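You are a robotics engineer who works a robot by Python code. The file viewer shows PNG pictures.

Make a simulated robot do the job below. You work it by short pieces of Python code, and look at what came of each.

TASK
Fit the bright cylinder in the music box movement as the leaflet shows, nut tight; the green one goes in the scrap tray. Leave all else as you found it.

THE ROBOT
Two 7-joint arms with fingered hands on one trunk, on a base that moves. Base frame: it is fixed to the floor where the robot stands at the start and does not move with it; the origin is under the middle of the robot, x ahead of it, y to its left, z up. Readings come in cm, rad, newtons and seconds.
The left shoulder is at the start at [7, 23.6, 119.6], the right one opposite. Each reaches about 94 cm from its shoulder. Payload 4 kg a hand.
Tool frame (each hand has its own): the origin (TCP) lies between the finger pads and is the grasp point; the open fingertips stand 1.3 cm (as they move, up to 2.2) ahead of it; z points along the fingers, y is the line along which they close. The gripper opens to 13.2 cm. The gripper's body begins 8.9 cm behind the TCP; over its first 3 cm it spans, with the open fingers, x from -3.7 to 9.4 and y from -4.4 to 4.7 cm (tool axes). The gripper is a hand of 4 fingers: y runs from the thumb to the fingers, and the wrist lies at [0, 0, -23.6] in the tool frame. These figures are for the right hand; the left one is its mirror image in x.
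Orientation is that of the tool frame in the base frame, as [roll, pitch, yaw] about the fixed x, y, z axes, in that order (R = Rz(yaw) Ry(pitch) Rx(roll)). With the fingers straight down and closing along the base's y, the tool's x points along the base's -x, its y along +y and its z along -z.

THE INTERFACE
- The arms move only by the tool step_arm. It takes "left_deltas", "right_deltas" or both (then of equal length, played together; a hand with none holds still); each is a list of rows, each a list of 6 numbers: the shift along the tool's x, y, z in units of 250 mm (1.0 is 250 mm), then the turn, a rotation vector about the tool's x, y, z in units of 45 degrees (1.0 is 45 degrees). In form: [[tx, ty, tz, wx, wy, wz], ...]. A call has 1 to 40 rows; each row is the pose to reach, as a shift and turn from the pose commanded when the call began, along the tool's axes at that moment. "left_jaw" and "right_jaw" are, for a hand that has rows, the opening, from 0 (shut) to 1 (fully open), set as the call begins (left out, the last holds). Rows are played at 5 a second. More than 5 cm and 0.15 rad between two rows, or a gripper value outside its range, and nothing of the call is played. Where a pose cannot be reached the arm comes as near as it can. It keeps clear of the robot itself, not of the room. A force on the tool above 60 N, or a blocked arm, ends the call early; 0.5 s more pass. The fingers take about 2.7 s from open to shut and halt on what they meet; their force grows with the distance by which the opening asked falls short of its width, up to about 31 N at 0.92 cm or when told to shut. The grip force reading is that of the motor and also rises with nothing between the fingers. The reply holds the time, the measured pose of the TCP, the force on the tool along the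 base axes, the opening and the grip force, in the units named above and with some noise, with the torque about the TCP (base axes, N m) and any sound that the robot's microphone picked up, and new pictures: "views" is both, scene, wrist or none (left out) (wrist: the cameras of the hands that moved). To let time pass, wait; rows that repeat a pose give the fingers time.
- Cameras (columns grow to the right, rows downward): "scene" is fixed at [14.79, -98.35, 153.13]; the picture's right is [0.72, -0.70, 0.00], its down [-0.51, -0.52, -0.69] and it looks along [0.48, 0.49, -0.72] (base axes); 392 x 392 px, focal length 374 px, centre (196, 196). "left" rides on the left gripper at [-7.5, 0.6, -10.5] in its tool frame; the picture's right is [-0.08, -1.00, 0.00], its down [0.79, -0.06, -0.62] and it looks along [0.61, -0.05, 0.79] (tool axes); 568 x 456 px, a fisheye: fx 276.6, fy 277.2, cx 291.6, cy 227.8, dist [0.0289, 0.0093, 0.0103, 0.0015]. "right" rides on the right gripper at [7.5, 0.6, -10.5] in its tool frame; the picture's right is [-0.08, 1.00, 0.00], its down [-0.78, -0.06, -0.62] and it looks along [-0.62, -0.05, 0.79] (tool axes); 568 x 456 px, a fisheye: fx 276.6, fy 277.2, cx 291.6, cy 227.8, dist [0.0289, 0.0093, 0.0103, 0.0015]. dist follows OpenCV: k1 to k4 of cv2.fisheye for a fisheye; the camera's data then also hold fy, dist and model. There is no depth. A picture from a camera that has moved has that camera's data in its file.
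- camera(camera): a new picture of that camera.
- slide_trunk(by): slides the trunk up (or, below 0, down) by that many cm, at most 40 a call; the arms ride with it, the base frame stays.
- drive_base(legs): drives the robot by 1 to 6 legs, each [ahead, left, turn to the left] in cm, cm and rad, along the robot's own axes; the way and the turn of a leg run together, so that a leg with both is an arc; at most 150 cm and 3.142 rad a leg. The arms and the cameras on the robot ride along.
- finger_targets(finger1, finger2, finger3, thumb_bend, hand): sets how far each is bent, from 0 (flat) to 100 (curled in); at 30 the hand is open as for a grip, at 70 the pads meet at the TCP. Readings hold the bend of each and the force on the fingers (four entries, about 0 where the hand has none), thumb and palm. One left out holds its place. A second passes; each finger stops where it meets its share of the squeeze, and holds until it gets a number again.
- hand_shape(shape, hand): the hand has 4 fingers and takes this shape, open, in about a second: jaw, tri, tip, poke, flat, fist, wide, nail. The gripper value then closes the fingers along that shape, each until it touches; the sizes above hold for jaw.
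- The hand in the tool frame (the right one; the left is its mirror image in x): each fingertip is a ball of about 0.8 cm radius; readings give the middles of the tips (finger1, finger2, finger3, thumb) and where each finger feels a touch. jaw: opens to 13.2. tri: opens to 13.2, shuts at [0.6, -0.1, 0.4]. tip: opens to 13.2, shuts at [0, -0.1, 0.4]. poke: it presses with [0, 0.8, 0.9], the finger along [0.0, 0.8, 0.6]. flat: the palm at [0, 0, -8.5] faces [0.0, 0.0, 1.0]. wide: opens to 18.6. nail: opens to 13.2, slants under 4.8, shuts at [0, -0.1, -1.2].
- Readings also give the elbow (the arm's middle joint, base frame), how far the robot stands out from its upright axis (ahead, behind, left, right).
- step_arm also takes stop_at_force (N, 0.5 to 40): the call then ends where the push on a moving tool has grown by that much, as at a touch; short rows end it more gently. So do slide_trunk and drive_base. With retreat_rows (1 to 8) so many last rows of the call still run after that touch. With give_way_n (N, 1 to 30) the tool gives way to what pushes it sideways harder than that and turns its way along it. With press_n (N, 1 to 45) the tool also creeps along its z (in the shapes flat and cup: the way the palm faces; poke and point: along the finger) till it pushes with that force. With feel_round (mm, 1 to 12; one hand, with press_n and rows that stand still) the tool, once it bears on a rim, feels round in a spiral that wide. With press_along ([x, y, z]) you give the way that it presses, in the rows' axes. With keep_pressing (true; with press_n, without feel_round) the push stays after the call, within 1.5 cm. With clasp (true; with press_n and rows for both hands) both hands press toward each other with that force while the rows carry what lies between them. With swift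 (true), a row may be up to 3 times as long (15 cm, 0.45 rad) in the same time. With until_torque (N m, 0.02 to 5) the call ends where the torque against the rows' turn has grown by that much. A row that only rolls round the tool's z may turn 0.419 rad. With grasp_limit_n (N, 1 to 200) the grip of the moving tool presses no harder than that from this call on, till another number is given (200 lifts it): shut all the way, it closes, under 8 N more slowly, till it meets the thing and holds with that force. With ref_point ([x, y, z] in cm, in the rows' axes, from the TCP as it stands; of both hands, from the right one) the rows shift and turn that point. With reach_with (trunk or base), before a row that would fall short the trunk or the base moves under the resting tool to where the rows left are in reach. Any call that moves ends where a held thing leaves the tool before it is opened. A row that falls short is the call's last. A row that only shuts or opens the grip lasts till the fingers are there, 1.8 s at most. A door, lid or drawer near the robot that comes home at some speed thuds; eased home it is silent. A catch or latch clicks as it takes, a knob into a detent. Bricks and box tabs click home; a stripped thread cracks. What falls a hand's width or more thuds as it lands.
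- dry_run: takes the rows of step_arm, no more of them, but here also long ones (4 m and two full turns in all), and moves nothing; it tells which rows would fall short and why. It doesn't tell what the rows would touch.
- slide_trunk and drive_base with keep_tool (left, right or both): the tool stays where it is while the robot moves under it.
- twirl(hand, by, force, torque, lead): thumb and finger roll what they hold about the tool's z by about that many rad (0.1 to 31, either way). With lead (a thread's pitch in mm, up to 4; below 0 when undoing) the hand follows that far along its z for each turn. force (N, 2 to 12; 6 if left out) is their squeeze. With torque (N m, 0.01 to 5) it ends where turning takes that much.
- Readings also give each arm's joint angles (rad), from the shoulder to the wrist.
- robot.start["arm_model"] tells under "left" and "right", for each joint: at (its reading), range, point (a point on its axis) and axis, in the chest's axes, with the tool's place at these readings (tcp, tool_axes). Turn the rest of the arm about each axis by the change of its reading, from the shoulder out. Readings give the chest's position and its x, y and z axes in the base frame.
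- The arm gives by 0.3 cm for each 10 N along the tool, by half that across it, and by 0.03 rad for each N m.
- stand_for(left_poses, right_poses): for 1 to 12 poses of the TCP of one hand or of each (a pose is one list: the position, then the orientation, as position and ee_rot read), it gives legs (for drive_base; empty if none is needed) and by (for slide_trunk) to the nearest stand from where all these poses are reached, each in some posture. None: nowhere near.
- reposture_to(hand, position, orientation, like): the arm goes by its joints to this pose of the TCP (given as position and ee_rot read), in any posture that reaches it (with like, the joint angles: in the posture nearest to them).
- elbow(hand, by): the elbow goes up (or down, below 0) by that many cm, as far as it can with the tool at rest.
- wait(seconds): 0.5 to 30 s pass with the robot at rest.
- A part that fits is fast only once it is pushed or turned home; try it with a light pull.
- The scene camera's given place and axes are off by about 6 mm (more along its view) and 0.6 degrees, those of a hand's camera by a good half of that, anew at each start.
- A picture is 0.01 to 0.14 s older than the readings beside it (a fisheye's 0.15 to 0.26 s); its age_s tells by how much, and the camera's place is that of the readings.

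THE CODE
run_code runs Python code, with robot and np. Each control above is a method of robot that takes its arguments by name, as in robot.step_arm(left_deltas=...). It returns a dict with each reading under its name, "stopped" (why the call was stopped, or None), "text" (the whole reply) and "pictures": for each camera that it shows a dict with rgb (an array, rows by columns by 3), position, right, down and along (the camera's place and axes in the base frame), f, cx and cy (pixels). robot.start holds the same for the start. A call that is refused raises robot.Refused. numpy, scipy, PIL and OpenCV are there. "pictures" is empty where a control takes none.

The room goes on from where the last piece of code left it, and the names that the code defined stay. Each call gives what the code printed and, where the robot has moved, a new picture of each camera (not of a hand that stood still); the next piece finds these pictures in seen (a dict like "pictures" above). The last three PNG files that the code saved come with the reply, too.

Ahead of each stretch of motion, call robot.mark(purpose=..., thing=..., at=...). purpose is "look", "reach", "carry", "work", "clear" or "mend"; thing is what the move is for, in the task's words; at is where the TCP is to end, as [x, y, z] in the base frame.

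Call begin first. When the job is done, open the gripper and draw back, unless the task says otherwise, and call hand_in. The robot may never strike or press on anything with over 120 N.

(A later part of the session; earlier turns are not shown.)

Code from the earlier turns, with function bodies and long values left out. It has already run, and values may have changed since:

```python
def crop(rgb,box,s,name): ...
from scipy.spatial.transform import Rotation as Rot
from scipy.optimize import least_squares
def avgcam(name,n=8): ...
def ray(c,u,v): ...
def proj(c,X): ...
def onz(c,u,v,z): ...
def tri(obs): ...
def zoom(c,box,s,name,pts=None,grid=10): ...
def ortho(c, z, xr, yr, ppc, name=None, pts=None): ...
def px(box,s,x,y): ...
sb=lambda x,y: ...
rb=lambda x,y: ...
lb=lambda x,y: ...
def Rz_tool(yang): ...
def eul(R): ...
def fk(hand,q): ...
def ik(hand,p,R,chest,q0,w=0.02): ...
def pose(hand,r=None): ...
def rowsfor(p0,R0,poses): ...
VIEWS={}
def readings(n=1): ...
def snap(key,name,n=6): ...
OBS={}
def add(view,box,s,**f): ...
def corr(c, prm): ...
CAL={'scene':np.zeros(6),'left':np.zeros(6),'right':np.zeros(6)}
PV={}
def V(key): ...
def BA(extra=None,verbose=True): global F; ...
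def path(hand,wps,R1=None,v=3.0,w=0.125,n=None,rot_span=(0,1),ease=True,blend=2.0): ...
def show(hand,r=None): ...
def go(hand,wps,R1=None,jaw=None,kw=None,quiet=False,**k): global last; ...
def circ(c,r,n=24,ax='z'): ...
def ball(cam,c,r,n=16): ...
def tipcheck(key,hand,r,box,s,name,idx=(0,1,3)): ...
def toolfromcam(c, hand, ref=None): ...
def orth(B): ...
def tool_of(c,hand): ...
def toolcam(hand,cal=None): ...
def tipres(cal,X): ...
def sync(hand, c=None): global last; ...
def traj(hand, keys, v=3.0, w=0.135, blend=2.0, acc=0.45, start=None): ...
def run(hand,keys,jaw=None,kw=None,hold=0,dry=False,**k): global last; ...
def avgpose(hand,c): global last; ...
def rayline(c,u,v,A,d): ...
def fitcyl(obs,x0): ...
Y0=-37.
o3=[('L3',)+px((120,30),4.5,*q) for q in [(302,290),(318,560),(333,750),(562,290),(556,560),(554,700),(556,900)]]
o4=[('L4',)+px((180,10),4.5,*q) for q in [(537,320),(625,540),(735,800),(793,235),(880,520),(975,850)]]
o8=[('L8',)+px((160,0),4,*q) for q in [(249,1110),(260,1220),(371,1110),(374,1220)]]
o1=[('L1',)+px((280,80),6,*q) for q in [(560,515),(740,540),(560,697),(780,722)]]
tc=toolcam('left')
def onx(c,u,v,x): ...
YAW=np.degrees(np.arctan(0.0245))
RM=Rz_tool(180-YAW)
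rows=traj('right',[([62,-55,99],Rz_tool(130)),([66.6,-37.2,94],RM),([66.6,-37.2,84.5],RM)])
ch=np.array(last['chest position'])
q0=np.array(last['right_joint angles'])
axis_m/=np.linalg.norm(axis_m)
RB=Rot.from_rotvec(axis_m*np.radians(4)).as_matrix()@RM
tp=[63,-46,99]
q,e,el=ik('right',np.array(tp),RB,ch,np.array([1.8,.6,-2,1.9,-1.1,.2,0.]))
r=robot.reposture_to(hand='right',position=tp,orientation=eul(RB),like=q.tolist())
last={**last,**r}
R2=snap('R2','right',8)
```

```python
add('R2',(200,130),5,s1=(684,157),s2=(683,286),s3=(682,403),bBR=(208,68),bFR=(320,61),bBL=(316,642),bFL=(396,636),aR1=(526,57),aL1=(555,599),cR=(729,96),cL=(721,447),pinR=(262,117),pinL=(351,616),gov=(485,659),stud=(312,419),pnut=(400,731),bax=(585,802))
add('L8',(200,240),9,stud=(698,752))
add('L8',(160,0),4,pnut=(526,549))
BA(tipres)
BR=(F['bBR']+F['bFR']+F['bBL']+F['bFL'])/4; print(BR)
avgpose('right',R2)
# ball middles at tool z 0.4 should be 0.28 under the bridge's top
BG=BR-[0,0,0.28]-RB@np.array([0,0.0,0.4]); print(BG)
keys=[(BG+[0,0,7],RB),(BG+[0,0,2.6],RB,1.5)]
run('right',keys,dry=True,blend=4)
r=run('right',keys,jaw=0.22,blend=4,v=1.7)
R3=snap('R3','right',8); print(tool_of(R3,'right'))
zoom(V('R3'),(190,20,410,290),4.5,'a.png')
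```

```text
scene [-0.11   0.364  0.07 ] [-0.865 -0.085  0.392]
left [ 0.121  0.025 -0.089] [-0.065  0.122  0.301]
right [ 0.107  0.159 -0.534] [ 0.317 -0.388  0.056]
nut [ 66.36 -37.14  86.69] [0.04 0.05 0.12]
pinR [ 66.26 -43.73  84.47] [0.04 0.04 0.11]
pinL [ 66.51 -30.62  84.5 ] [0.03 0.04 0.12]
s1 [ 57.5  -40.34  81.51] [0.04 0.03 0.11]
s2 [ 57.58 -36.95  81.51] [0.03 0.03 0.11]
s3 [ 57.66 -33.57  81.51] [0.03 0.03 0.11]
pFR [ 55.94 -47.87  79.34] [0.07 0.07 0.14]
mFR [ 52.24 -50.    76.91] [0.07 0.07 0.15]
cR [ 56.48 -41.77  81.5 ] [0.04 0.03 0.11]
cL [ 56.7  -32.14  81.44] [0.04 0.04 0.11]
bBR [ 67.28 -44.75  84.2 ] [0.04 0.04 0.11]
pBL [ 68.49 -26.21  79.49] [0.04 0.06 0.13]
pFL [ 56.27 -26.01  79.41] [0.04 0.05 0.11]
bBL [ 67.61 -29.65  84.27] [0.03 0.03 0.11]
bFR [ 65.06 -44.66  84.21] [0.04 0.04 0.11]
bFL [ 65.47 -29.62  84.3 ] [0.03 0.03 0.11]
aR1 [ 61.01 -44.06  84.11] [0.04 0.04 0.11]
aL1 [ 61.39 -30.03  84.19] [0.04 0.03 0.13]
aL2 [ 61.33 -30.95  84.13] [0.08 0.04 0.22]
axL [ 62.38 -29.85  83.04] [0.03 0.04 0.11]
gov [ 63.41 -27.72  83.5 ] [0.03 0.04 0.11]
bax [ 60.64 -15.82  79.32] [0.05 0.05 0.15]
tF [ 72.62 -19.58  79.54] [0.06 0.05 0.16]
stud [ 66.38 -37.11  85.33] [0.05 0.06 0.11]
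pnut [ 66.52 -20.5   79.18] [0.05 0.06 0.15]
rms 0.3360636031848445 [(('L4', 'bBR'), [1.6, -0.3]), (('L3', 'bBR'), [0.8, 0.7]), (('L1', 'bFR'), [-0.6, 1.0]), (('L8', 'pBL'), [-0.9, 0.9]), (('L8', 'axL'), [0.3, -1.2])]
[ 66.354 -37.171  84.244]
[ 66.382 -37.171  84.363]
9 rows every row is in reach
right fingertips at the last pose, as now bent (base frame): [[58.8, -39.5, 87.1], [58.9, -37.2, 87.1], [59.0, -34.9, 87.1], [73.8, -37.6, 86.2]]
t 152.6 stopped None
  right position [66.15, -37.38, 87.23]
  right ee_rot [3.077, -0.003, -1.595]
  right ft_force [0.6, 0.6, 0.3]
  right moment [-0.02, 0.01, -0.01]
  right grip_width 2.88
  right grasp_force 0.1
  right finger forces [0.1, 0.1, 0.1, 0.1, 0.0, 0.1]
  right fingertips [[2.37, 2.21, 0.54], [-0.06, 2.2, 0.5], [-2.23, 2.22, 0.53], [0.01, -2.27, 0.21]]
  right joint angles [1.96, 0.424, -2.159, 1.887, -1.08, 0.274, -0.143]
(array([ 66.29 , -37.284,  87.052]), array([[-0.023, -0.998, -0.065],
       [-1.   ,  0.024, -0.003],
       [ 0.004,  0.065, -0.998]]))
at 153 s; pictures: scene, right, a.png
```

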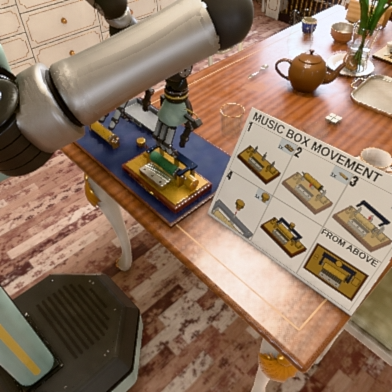

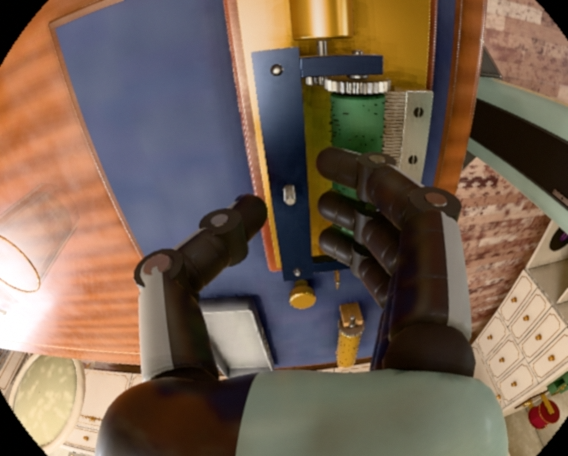

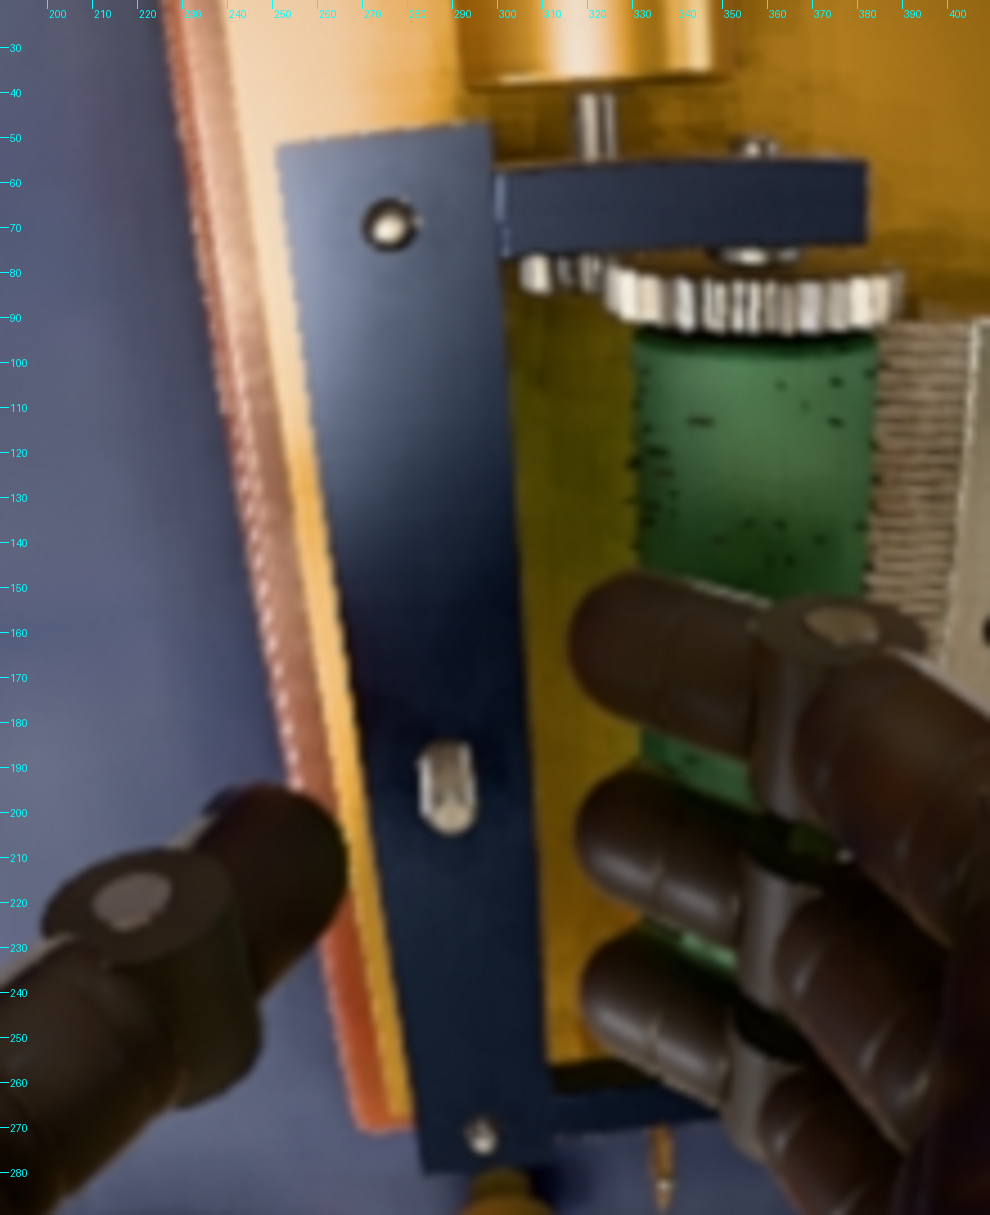

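```python
add('R3',(190,20),4.5,bBR=(276,146),bFR=(487,122),bBL=(423,1175),aR1=(868,161),aR2=(868,243),pinR=(389,228),pinL=(484,1140),stud=(450,812),gov=(664,1188))
BA(tipres,verbose=False)
def truepose(key,hand):
    # tool pose from the view after its fitted correction
    c=V(key); tc=toolcam(hand)
    B=np.stack([c['right'],c['down'],c['along']],1); Bt=np.stack([tc['right'],tc['down'],tc['along']],1)
    R=B@Bt.T; return c['position']-R@tc['position'],R
def setpose(hand,p,R):
    last[hand+'_position']=list(p); last[hand+'_ee_rot']=eul(R)
def pnp(key,hand,w=1.):
    c0=corr(VIEWS[key],CAL[hand]); it=[(k,uv) for (v,k),uv in OBS.items() if v==key and k in F]
    f=lambda x: np.r_[np.concatenate([(proj(corr(c0,x),F[k])-uv)/.5 for k,uv in it]),x[:3]/(.1*w),x[3:]/(.002*w)]
    s=least_squares(f,np.zeros(6),loss='soft_l1'); PV[key]=s.x; print('pnp',s.x,'rms px',np.sqrt(np.mean(s.fun[:-6]**2))*.5)
    return truepose(key,hand)
p,R=pnp('R3','right'); print(p,R)
BR=(F['bBR']+F['bFR']+F['bBL']+F['bFL'])/4; print('bridge',BR,CAL['right'])
BG=np.array([BR[0]+0.03+0.05,BR[1],BR[2]+0.10]); print(BG)
setpose('right',p,R)
r=run('right',[(BG+[0,0,1.4],RB,.6),(BG,RB,.4)],hold=1,blend=.5,kw=dict(stop_at_force=4))
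R4=snap('R4','right',8); print(tool_of(R4,'right'))
zoom(V('R4'),(190,20,410,310),4.5,'a.png')
L9=snap('L9','left',8)
zoom(V('L9'),(200,240,340,380),8,'b.png')
```

```text
pnp [-0.052 -0.018  0.074  0.    -0.    -0.   ] rms px 0.22386275954411444
[ 66.343 -37.263  86.976] [[-0.023 -0.998 -0.065]
 [-1.     0.024 -0.003]
 [ 0.005  0.065 -0.998]]
bridge [ 66.348 -37.174  84.271] [ 0.066  0.161 -0.504  0.005 -0.005  0.001]
[ 66.428 -37.174  84.371]
t 154.6 stopped None
  right position [66.5, -37.25, 84.57]
  right ee_rot [3.066, 0.003, -1.596]
  right ft_force [2.5, -0.1, 2.4]
  right moment [0.03, 0.1, 0.02]
  right grip_width 2.89
  right grasp_force 0.1
  right finger forces [1.1, 1.2, 1.1, 0.0, 0.0, 0.0]
  right fingertips [[2.37, 2.21, 0.54], [-0.06, 2.2, 0.5], [-2.23, 2.22, 0.53], [-0.06, -2.46, 0.38]]
  right joint angles [1.906, 0.412, -2.175, 1.85, -1.054, 0.244, -0.164]
  right_touch [[2.33, 3.31, 0.58], [-0.06, 3.35, 0.53], [-2.27, 3.32, 0.52], None]
(array([ 66.513, -37.162,  84.357]), array([[-0.024, -0.997, -0.078],
       [-1.   ,  0.023,  0.006],
       [-0.004,  0.078, -0.997]]))
at 155 s; pictures: scene, right, a.png, b.png
```

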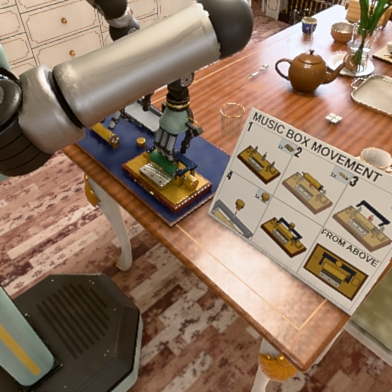

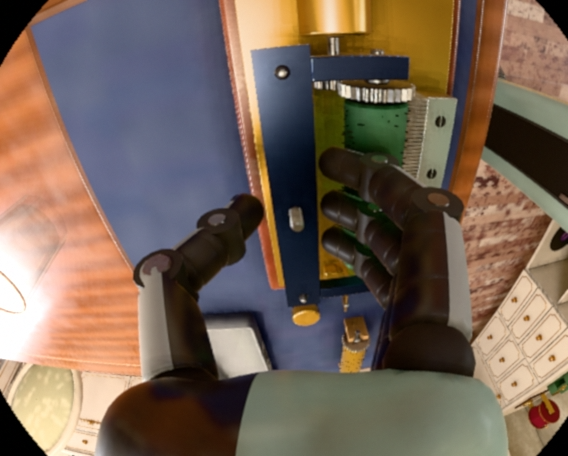

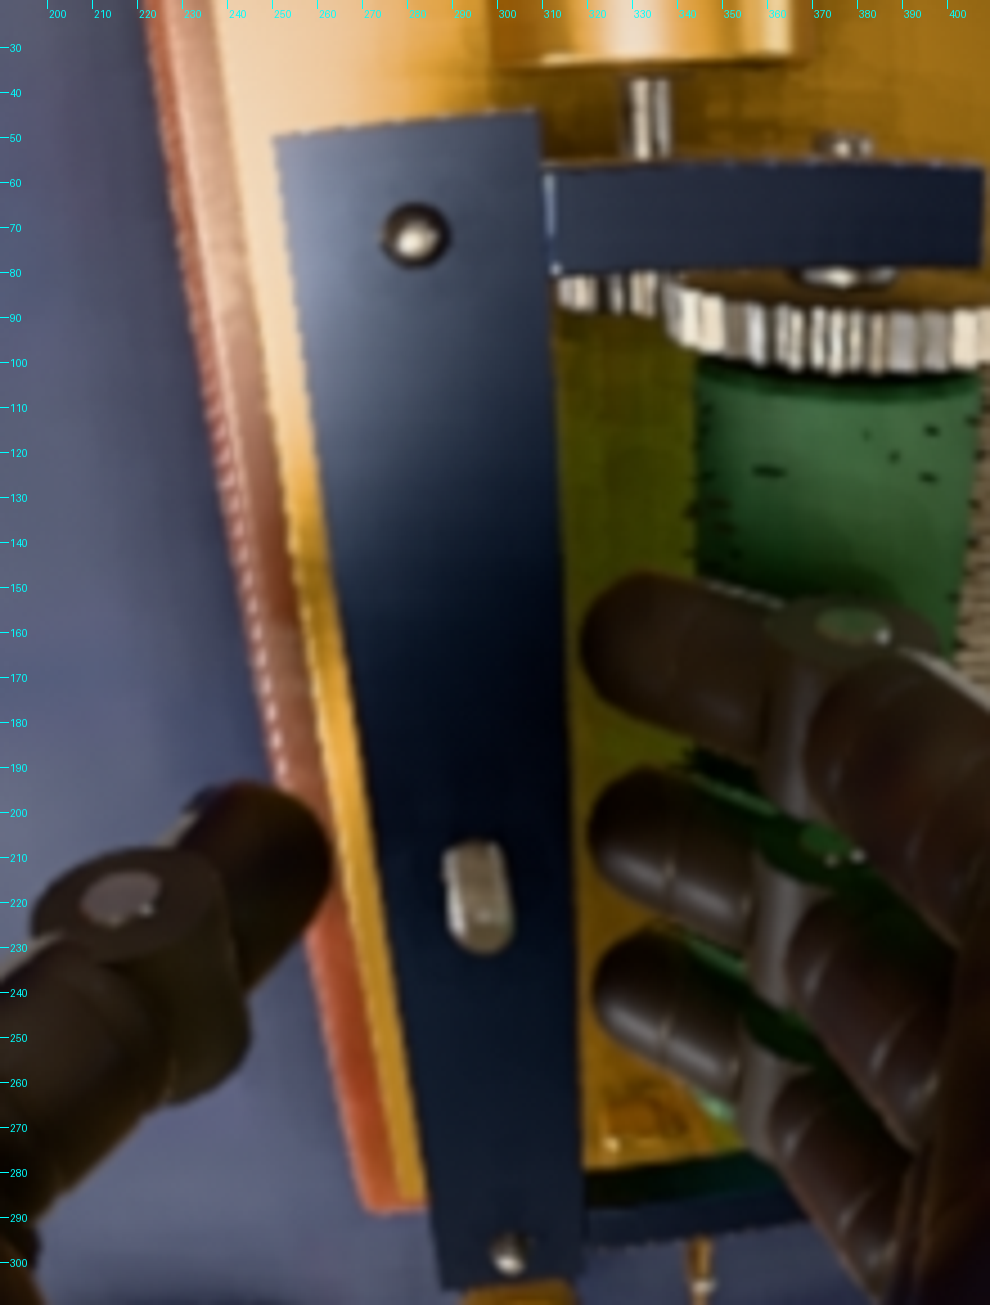

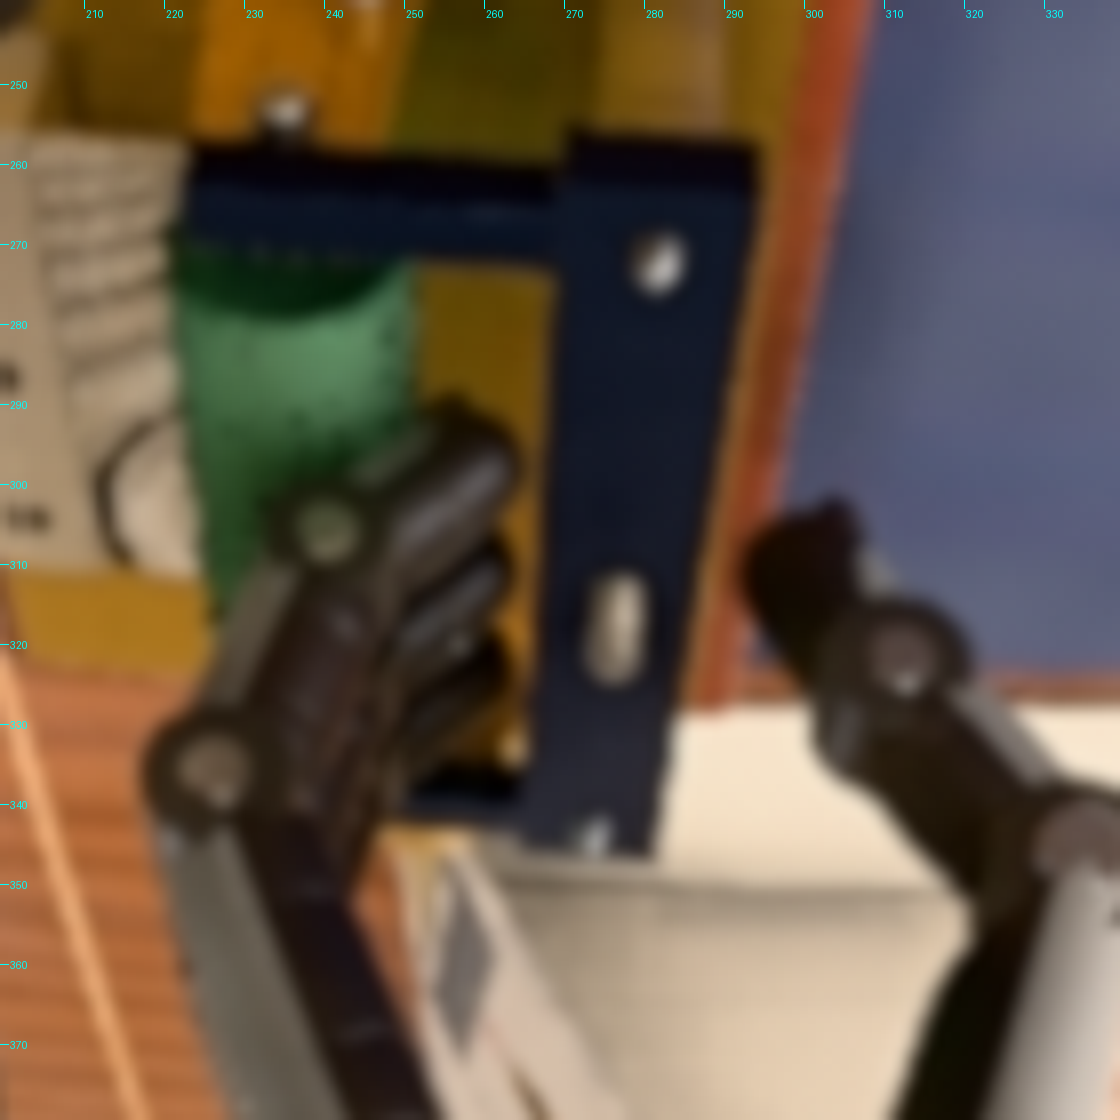

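```python
add('R4',(190,20),4.5,bBR=(273,139),bFR=(539,107),bBL=(443,1291),aR1=(984,164),aR2=(982,265),pinR=(415,238),pinL=(508,1258),stud=(480,922),gov=(704,1286))
p,R=pnp('R4','right'); print(p,R)
d=(np.array([[-0.04,0,0]])@R/25)[0].tolist()+[0,0,0]
r=robot.step_arm(right_deltas=[d]*6,right_jaw=0.0,grasp_limit_n=20); last={**last,**r}; show('right'); print(r.get('right_touch'),r.get('right_mean force'))
R5=snap('R5','right',8); print(tool_of(R5,'right'))
zoom(V('R5'),(190,20,420,310),4.5,'a.png')
```

```text
pnp [-0.027  0.074 -0.068 -0.    -0.    -0.   ] rms px 0.6180638688206292
[ 66.552 -37.146  84.456] [[-0.024 -0.997 -0.078]
 [-1.     0.023  0.006]
 [-0.005  0.078 -0.997]]
t 156.7 stopped None
  right position [66.33, -37.23, 84.49]
  right ee_rot [3.066, 0.004, -1.596]
  right ft_force [-0.6, 0.2, -0.6]
  right moment [-0.01, -0.02, 0.01]
  right grip_width 1.86
  right grasp_force 20.5
  right finger forces [5.9, 5.7, 5.7, 0.0, 16.8, 0.0]
  right fingertips [[2.3, 1.55, 0.47], [-0.02, 1.54, 0.5], [-2.32, 1.58, 0.62], [-0.03, -1.77, 0.29]]
  right joint angles [1.904, 0.414, -2.175, 1.855, -1.054, 0.239, -0.161]
[[2.28, 0.96, 0.42], [0.01, 1.0, 0.37], [-2.19, 1.18, 0.58], [-0.1, -1.26, 0.22]] [-0.18, 0.17, 0.07]
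(array([ 66.535, -37.06 ,  84.481]), array([[-0.024, -0.997, -0.077],
       [-1.   ,  0.023,  0.005],
       [-0.004,  0.077, -0.997]]))
at 157 s; pictures: scene, right, a.png
```

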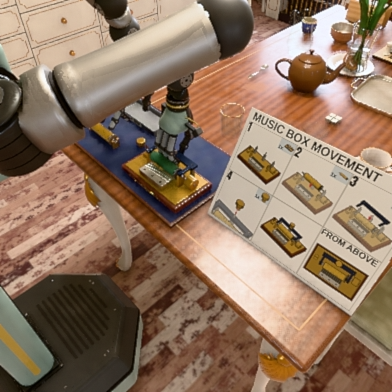

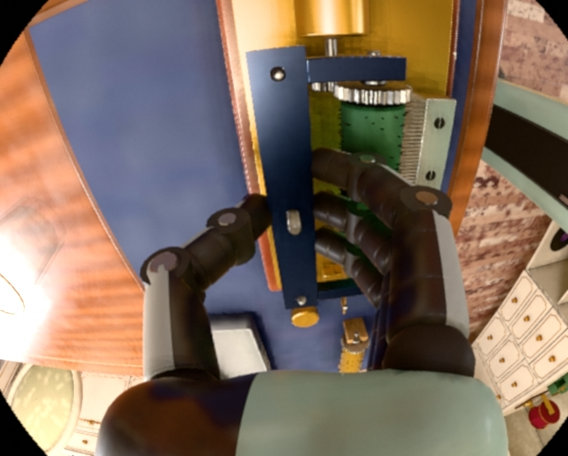

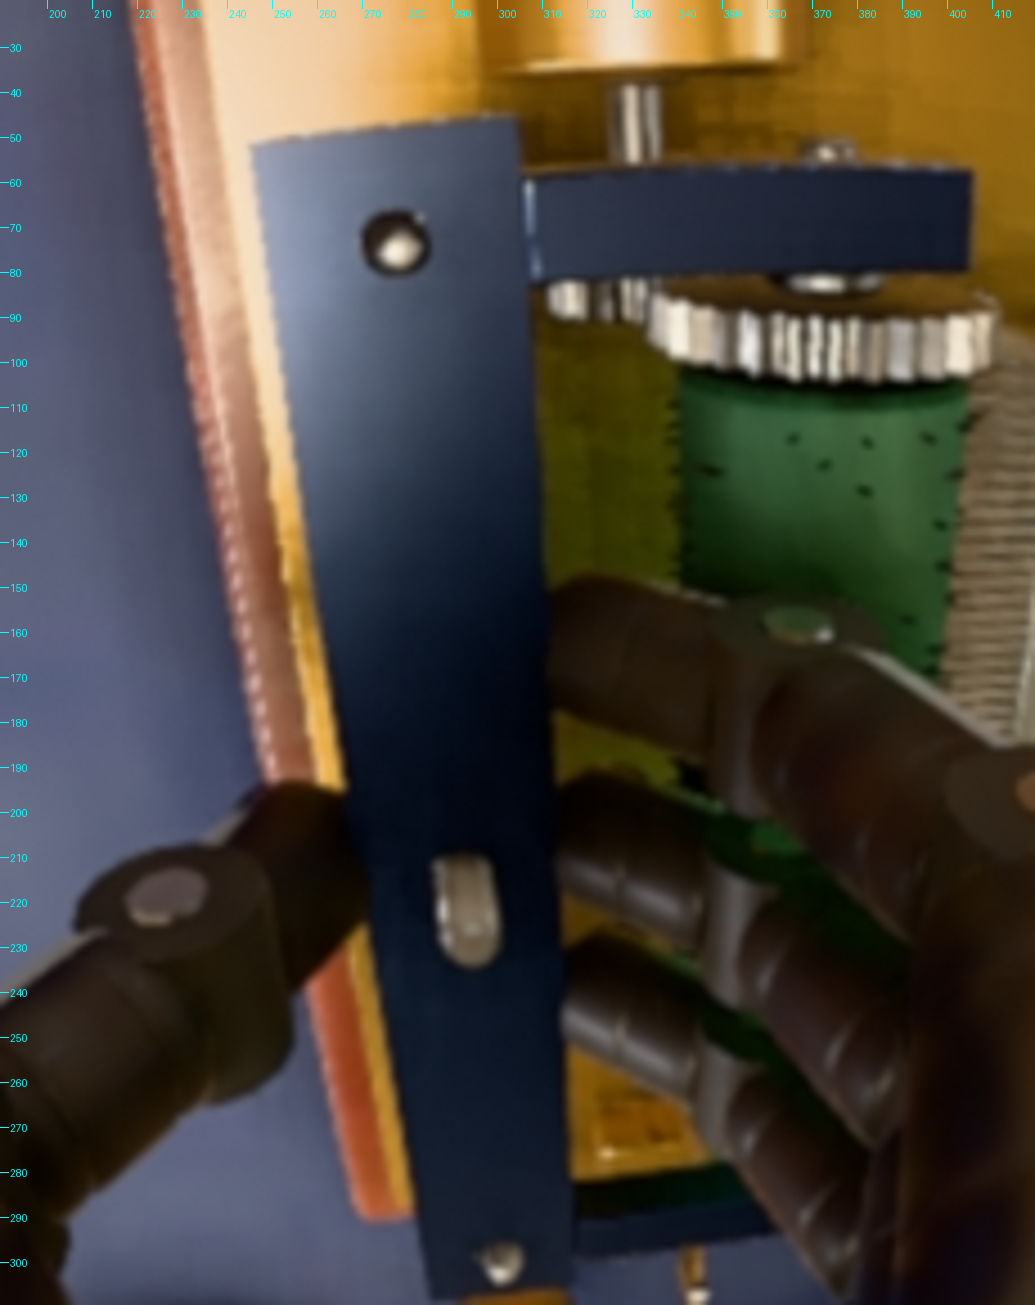

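```python
add('R5',(190,20),4.5,bBR=(250,147),bFR=(518,114),bBL=(430,1300),aR1=(974,172),aR2=(971,270),pinR=(398,247),pinL=(502,1268),stud=(471,935),gov=(698,1297))
a,Ra=pose('right'); b,Rb=tool_of(R5,'right'); c,Rc=pnp('R5','right'); print(a,b,c)
BR_HOME=((a+b+c)/3,Rot.from_matrix([Ra,Rb]).mean().as_matrix()); setpose('right',*BR_HOME); print(BR_HOME)
robot.mark(purpose='carry',thing='bridge (lift off and hold aside)',at=[60,-57,90])
r=run('right',[(BR_HOME[0]+[0,0,3.0],None)],v=0.45,kw=dict(stop_at_force=10))
R6=snap('R6','right',8); print(tool_of(R6,'right'))
zoom(V('R6'),(190,20,420,310),4.5,'a.png')
```

```text
pnp [ 0.119 -0.195  0.023  0.001 -0.     0.001] rms px 0.5781186751627995
[ 66.33 -37.23  84.49] [ 66.535 -37.06   84.481] [ 66.395 -37.195  84.347]
(array([ 66.42 , -37.162,  84.439]), array([[-0.025, -0.997, -0.076],
       [-1.   ,  0.024,  0.006],
       [-0.004,  0.076, -0.997]]))
t 158.8 stopped None
  right position [66.41, -37.07, 87.42]
  right ee_rot [3.066, 0.004, -1.596]
  right ft_force [-0.6, -0.6, -0.6]
  right moment [0.01, -0.01, 0.01]
  right grip_width 1.86
  right grasp_force 20.2
  right finger forces [5.8, 6.0, 5.7, 0.0, 17.3, 0.0]
  right fingertips [[2.3, 1.55, 0.47], [-0.02, 1.54, 0.5], [-2.32, 1.58, 0.62], [-0.03, -1.77, 0.29]]
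  right joint angles [1.957, 0.428, -2.143, 1.878, -1.093, 0.286, -0.152]
  right_touch [[2.32, 0.96, 0.41], [0.03, 0.99, 0.4], [-2.35, 1.08, 0.51], [-0.08, -1.2, 0.22]]
(array([ 66.409, -37.077,  87.347]), array([[-0.021, -0.997, -0.074],
       [-1.   ,  0.021,  0.004],
       [-0.003,  0.074, -0.997]]))
at 159 s; pictures: scene, right, a.png
```

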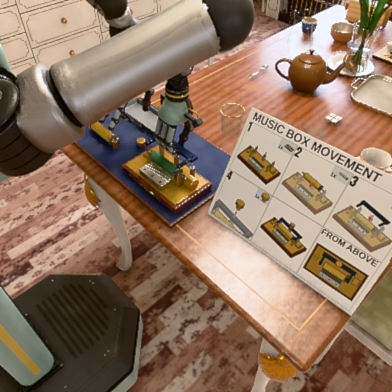

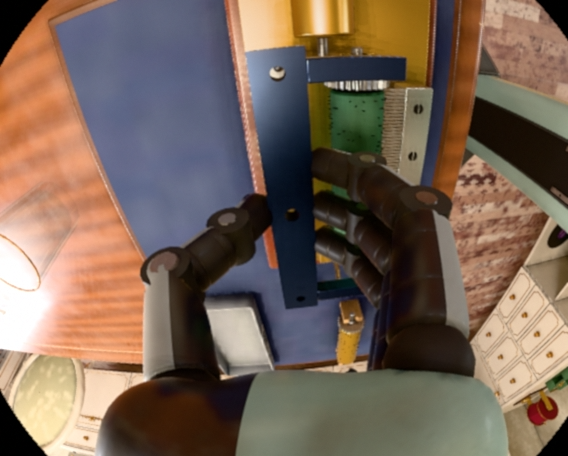

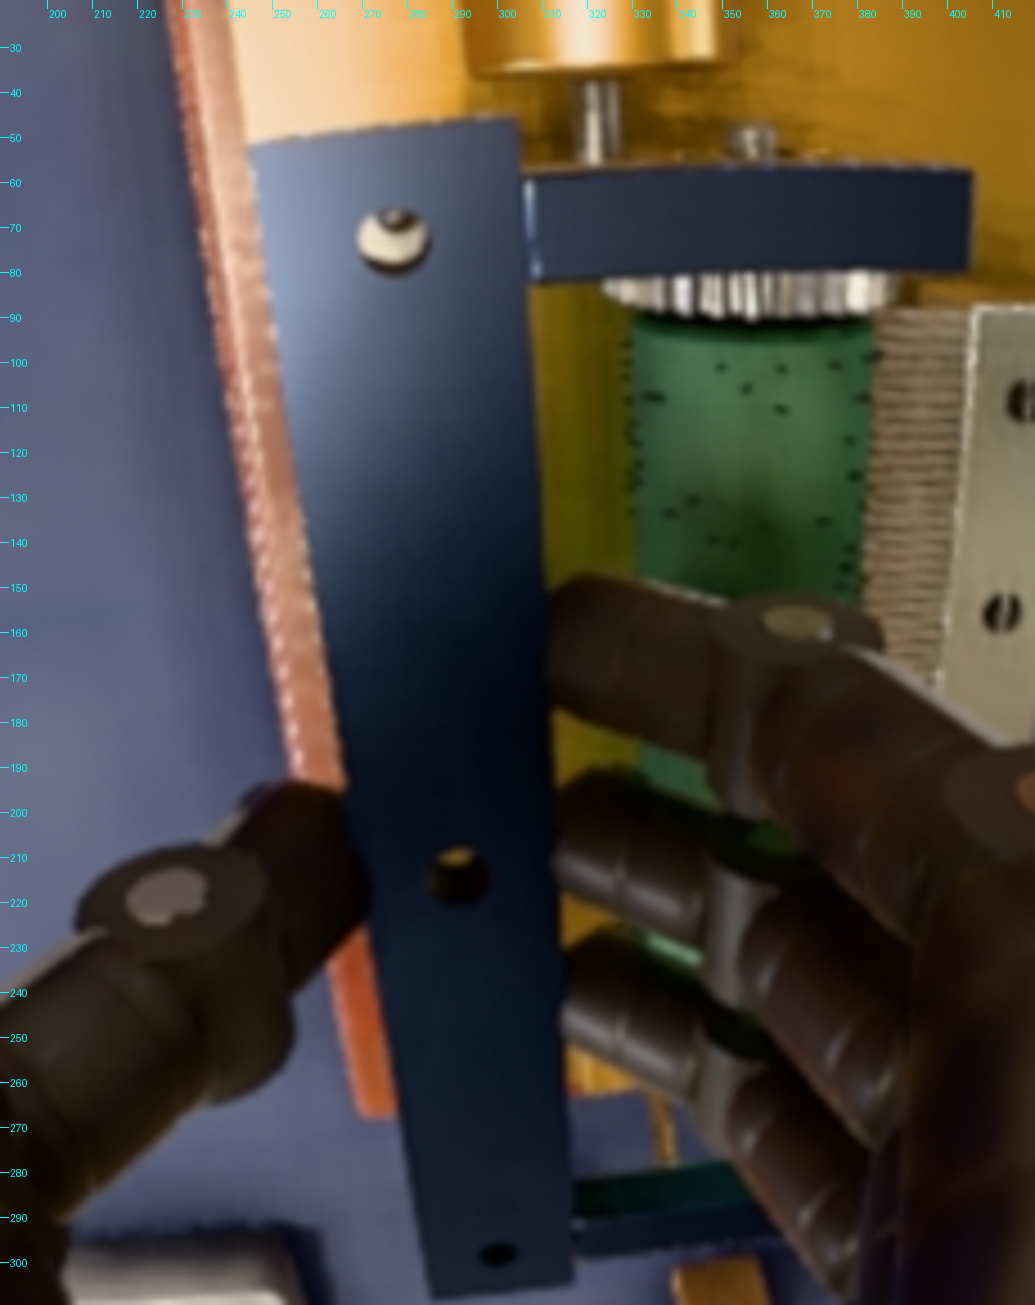

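```python
avgpose('right',R6); BR_UP=pose('right')
r=robot.camera(camera='left')['pictures']['left']; avgpose('left',r)
YG=-35.2
CG=np.array([62.157+0.026*(YG+37),YG,83.14])
rk=[([62,-52,90.5],None),([60,-58,90],None)]
rr=traj('right',rk,v=2.2,blend=5); print(len(rr),robot.dry_run(right_deltas=rr)['text'])
robot.mark(purpose='reach',thing='green cylinder (right hand holds the bridge aside)',at=CG.tolist())
r=robot.hand_shape(shape='jaw',hand='left')
ll=traj('left',[(CG+[0,0,6.5],RM),(CG+[0,0,4.0],RM,1.2)],v=1.8,blend=4); print(len(ll))
ll=[[0]*6]*2+ll
n=max(len(rr),len(ll))+1; rr+=[rr[-1]]*(n-len(rr)); ll+=[ll[-1]]*(n-len(ll))
print(robot.dry_run(right_deltas=rr,left_deltas=ll)['text'])
r=robot.step_arm(right_deltas=rr,left_deltas=ll,left_jaw=0.28); last={**last,**r}; show('left'); show('right')
L10=snap('L10','left',8); R7=snap('R7','right',8); print(tool_of(L10,'left'))
zoom(V('L10'),(180,30,420,310),4.5,'a.png')
zoom(V('R7'),(180,220,340,380),7,'b.png')
```

```text
13 every row is in reach
right fingertips at the last pose, as now bent (base frame): [[58.1, -60.4, 89.8], [58.2, -58.1, 89.8], [58.3, -55.8, 89.8], [61.6, -58.2, 89.7]]
13
every row is in reach
left fingertips at the last pose, as now bent (base frame): [[54.8, -32.6, 86.6], [55.0, -34.9, 86.5], [54.6, -37.2, 86.6], [69.4, -35.3, 86.6]]
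right fingertips at the last pose, as now bent (base frame): [[58.1, -60.4, 89.8], [58.2, -58.1, 89.8], [58.3, -55.8, 89.8], [61.6, -58.2, 89.7]]
t 163.1 stopped None
  left position [62.1, -35.13, 87.25]
  left ee_rot [-3.141, 0.002, -1.602]
  left ft_force [0.2, -0.1, 0.2]
  left moment [0.01, 0.03, 0.04]
  left grip_width 3.72
  left grasp_force 0.0
  left finger forces [0.1, 0.1, 0.1, 0.0, 0.0, 0.0]
  left fingertips [[-2.27, 2.59, 0.61], [-0.07, 2.67, 0.51], [2.28, 2.55, 0.44], [0.02, -2.87, 0.29]]
  left joint angles [1.962, -0.161, -2.053, 1.648, -0.998, 0.339, 0.218]
t 163.1 stopped None
  right position [59.74, -58.08, 90.1]
  right ee_rot [3.066, 0.004, -1.596]
  right ft_force [-0.6, 0.3, -0.9]
  right moment [-0.03, -0.02, -0.03]
  right grip_width 1.86
  right grasp_force 20.5
  right finger forces [5.7, 5.7, 5.6, 0.0, 17.0, 0.0]
  right fingertips [[2.3, 1.55, 0.47], [-0.02, 1.54, 0.5], [-2.32, 1.58, 0.62], [-0.03, -1.77, 0.29]]
  right joint angles [2.185, 1.045, -2.299, 2.131, -1.302, 0.216, -0.56]
(array([ 62.16 , -35.239,  87.086]), array([[-0.032, -0.999,  0.001],
       [-0.999,  0.032,  0.001],
       [-0.001, -0.001, -1.   ]]))
at 163 s; pictures: scene, right, left, a.png, b.png
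```

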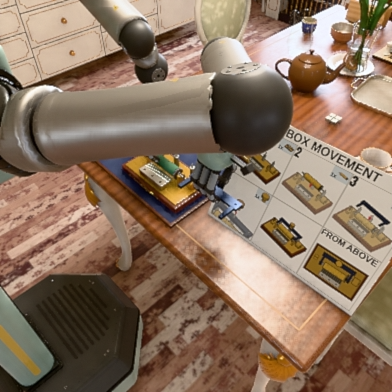

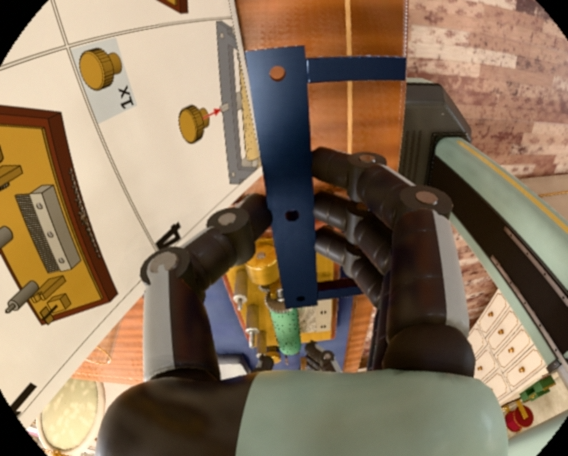

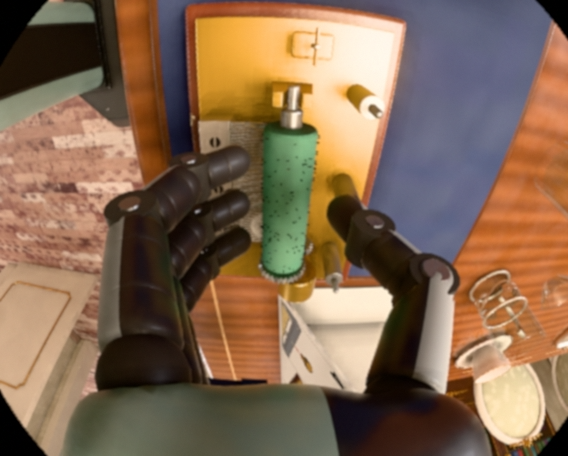

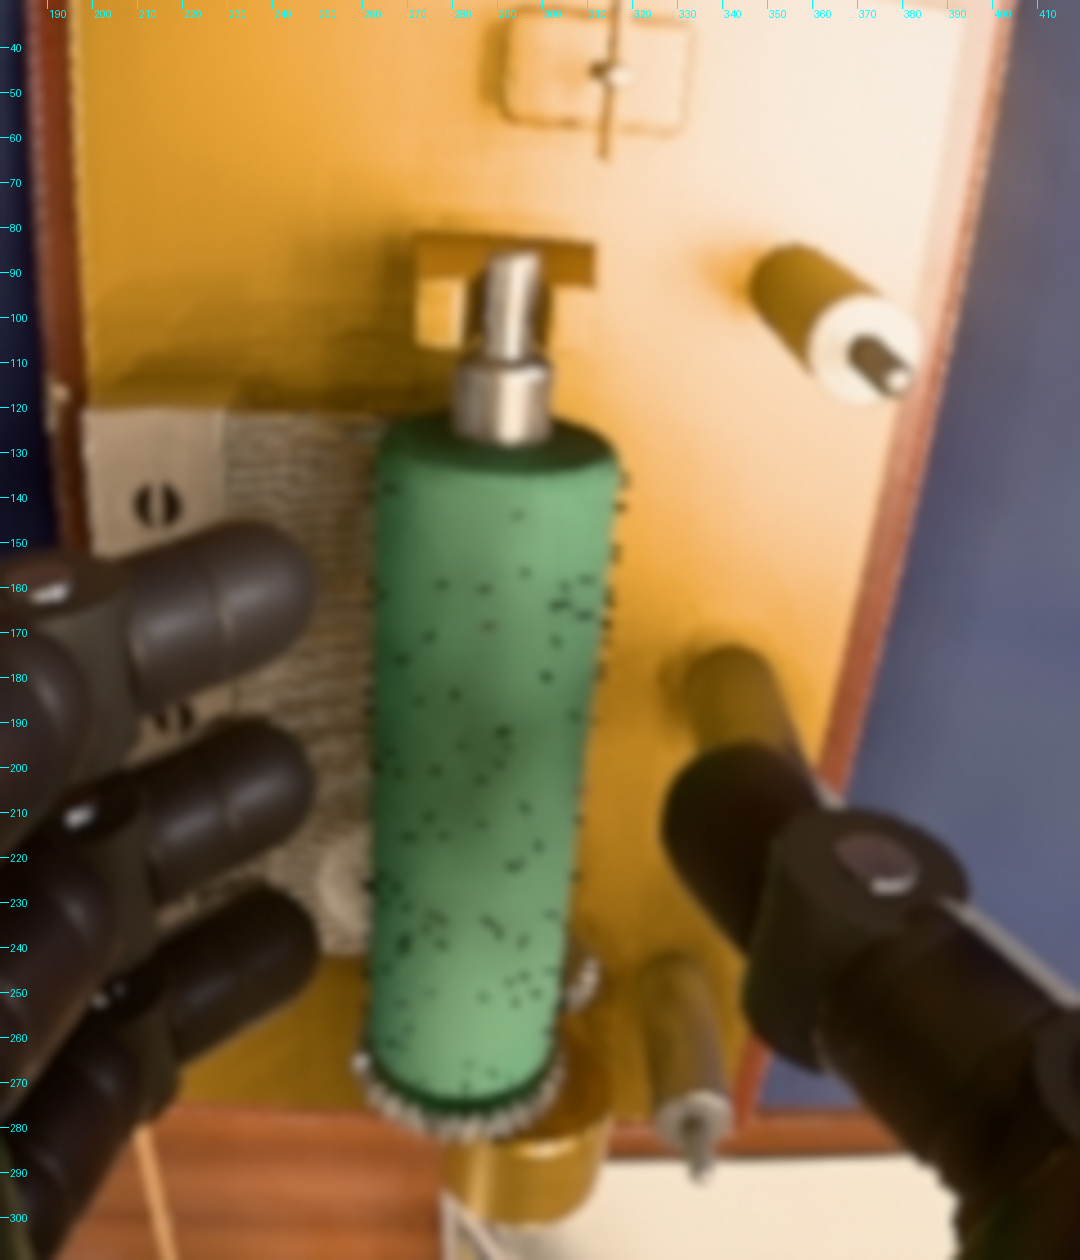

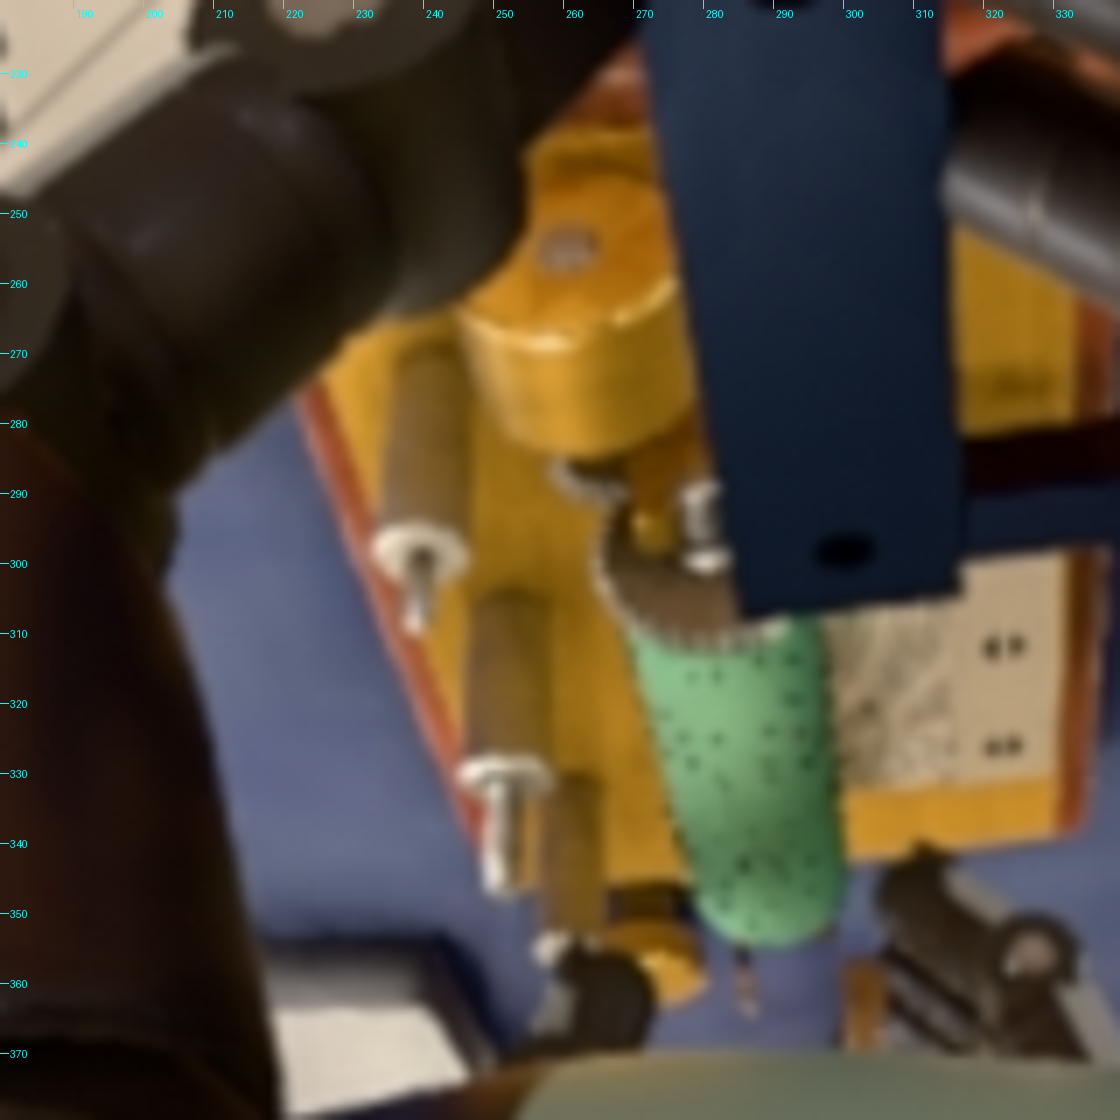

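```python
add('L10',(180,30),4.5,s3=(157,504),cL=(82,409),gov=(617,76),pinL=(896,378),pinR=(700,1171))
p,R=pnp('L10','left'); a,Ra=pose('left'); print(p,a)
c=V('L10')
print('axle tip',onz(c,*px((180,30),4.5,515,251),83.0),'collar end',onz(c,*px((180,30),4.5,505,368),83.34),'barrel end',onz(c,*px((180,30),4.5,497,474),84.34))
print('block',[onz(c,*px((180,30),4.5,*q),83.45).round(2) for q in [(417,277),(463,279),(463,347),(416,346),(553,286),(596,288)]])
print('post',[onz(c,*px((180,30),4.5,*q),83.45).round(2) for q in [(808,350),(922,350),(865,295),(865,405)]])
o10=[('L10',)+px((180,30),4.5,*q) for q in [(376,470),(372,700),(370,1020),(620,470),(592,720),(560,1020)]]
def f(x):
    return [abs(rayline(V(k),u,v,np.array([x[0],-37,82.84]),np.array([x[1],1,0])))-x[2] for k,u,v in o10]
print(least_squares(f,[62,0,1.5]).x)
setpose('left',(p*2+a)/3,R)
r=run('left',[(CG+[0,0,2.0],RM,.9),(CG,RM,.45)],hold=1,blend=.5,kw=dict(stop_at_force=4))
L11=snap('L11','left',8); print(tool_of(L11,'left'))
zoom(V('L11'),(180,30,420,340),4,'a.png')
```

```text
pnp [ 0.195 -0.114 -0.129  0.     0.001  0.   ] rms px 0.553317964860945
[ 62.355 -35.058  87.116] [ 62.1  -35.13  87.25]
axle tip [ 62.423 -29.804  83.   ] collar end [ 62.364 -31.132  83.34 ] barrel end [ 62.31  -32.106  84.34 ]
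block [array([ 61.34, -30.07,  83.45]), array([ 61.85, -30.08,  83.45]), array([ 61.87, -30.87,  83.45]), array([ 61.34, -30.87,  83.45]), array([ 62.85, -30.12,  83.45]), array([ 63.34, -30.11,  83.45])]
post [array([ 65.84, -30.63,  83.45]), array([ 67.22, -30.47,  83.45]), array([ 66.42, -29.9 ,  83.45]), array([ 66.63, -31.23,  83.45])]
[62.253  0.019  1.526]
t 165.6 stopped None
  left position [62.12, -35.3, 83.19]
  left ee_rot [-3.138, 0.002, -1.594]
  left ft_force [0.3, 0.3, 1.0]
  left moment [0.02, 0.03, -0.04]
  left grip_width 3.72
  left grasp_force 0.1
  left finger forces [0.3, 0.6, 0.0, 0.1, 0.0, 0.0]
  left fingertips [[-2.27, 2.59, 0.61], [-0.07, 2.67, 0.51], [2.28, 2.55, 0.44], [0.02, -2.87, 0.29]]
  left joint angles [1.881, -0.188, -2.101, 1.606, -0.972, 0.281, 0.211]
  left_touch [[-2.08, 2.61, 1.5], [0.09, 2.54, 1.49], None, None]
(array([ 62.284, -35.3  ,  82.911]), array([[-0.024, -1.   ,  0.001],
       [-1.   ,  0.024,  0.004],
       [-0.004, -0.001, -1.   ]]))
at 166 s; pictures: scene, left, a.png
```

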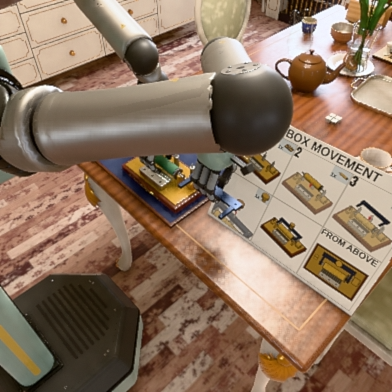

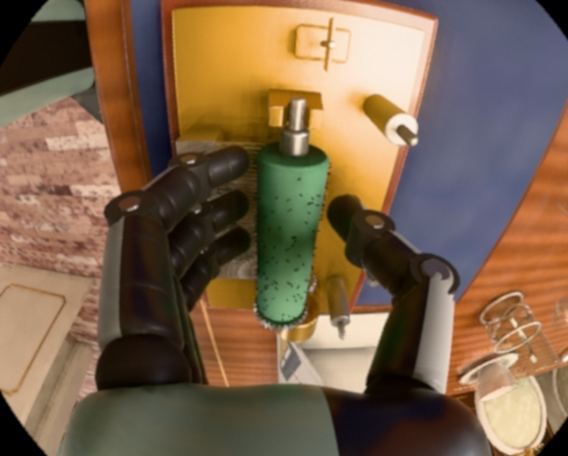

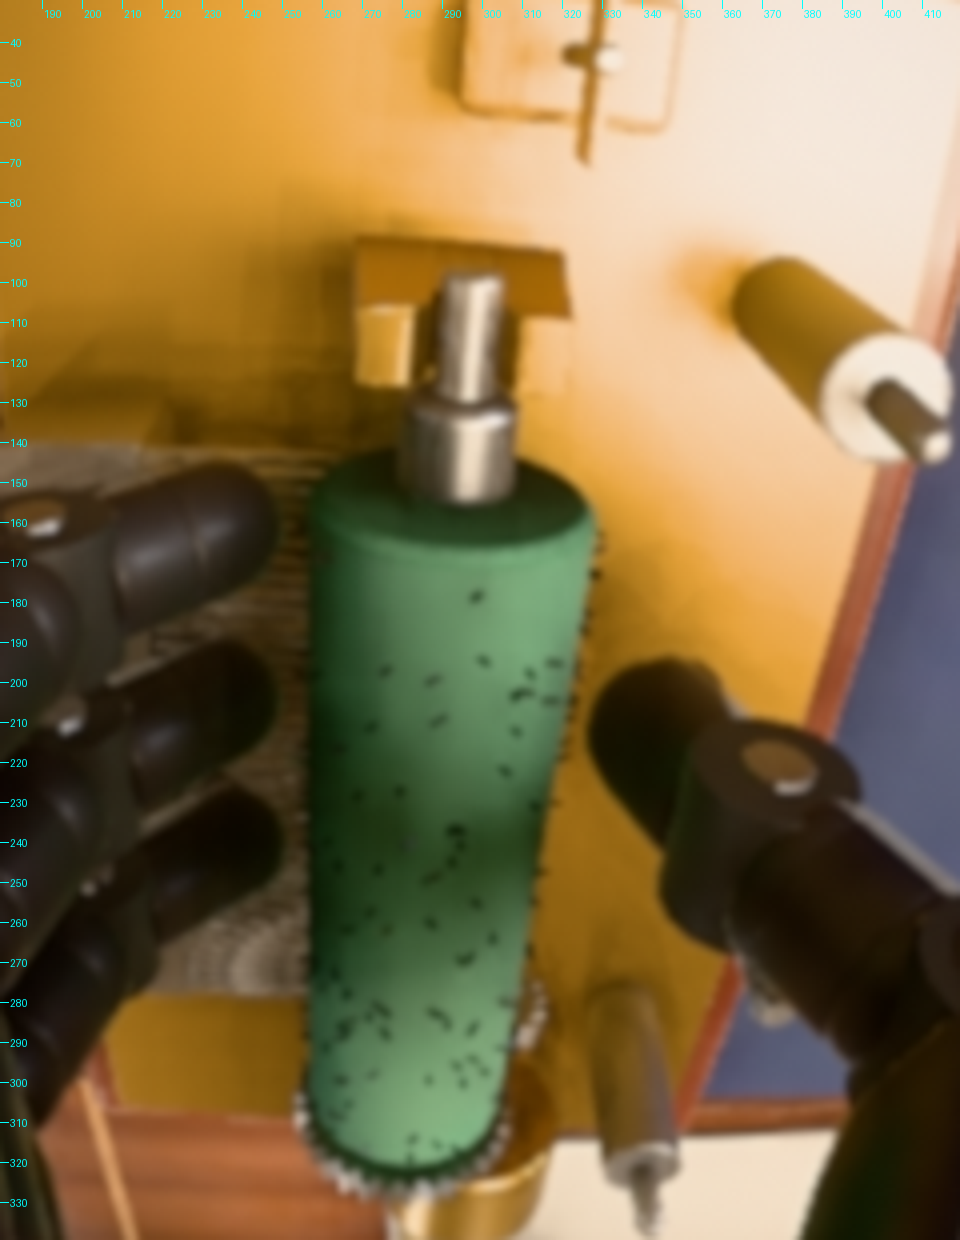

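```python
d=[0,0,-0.15/25,0,0,0]
r=robot.step_arm(left_deltas=[d]*6,left_jaw=0.0,grasp_limit_n=15); last={**last,**r}; show('left'); print(r.get('left_touch'),r.get('left_mean force'))
L12=snap('L12','left',10); print(tool_of(L12,'left'))
zoom(V('L12'),(180,30,430,350),4,'a.png')
```

```text
t 166.8 stopped None
  left position [62.16, -35.16, 83.26]
  left ee_rot [-3.138, 0.002, -1.594]
  left ft_force [-1.7, 0.0, 0.1]
  left moment [0.01, -0.02, 0.04]
  left grip_width 2.8
  left grasp_force 15.5
  left finger forces [4.5, 4.6, 4.3, 0.0, 12.8, 0.1]
  left fingertips [[-2.35, 2.1, 0.5], [0.0, 2.18, 0.54], [2.28, 2.08, 0.54], [0.01, -2.28, 0.24]]
  left joint angles [1.883, -0.188, -2.101, 1.607, -0.972, 0.281, 0.213]
[[-2.31, 1.54, 0.38], [-0.03, 1.52, 0.3], [2.33, 1.49, 0.28], [-0.02, -1.6, 0.24]] [-1.13, 0.09, 0.13]
(array([ 62.22 , -35.32 ,  83.076]), array([[-0.022, -1.   ,  0.001],
       [-1.   ,  0.022,  0.002],
       [-0.002, -0.001, -1.   ]]))
at 167 s; pictures: scene, left, a.png
```

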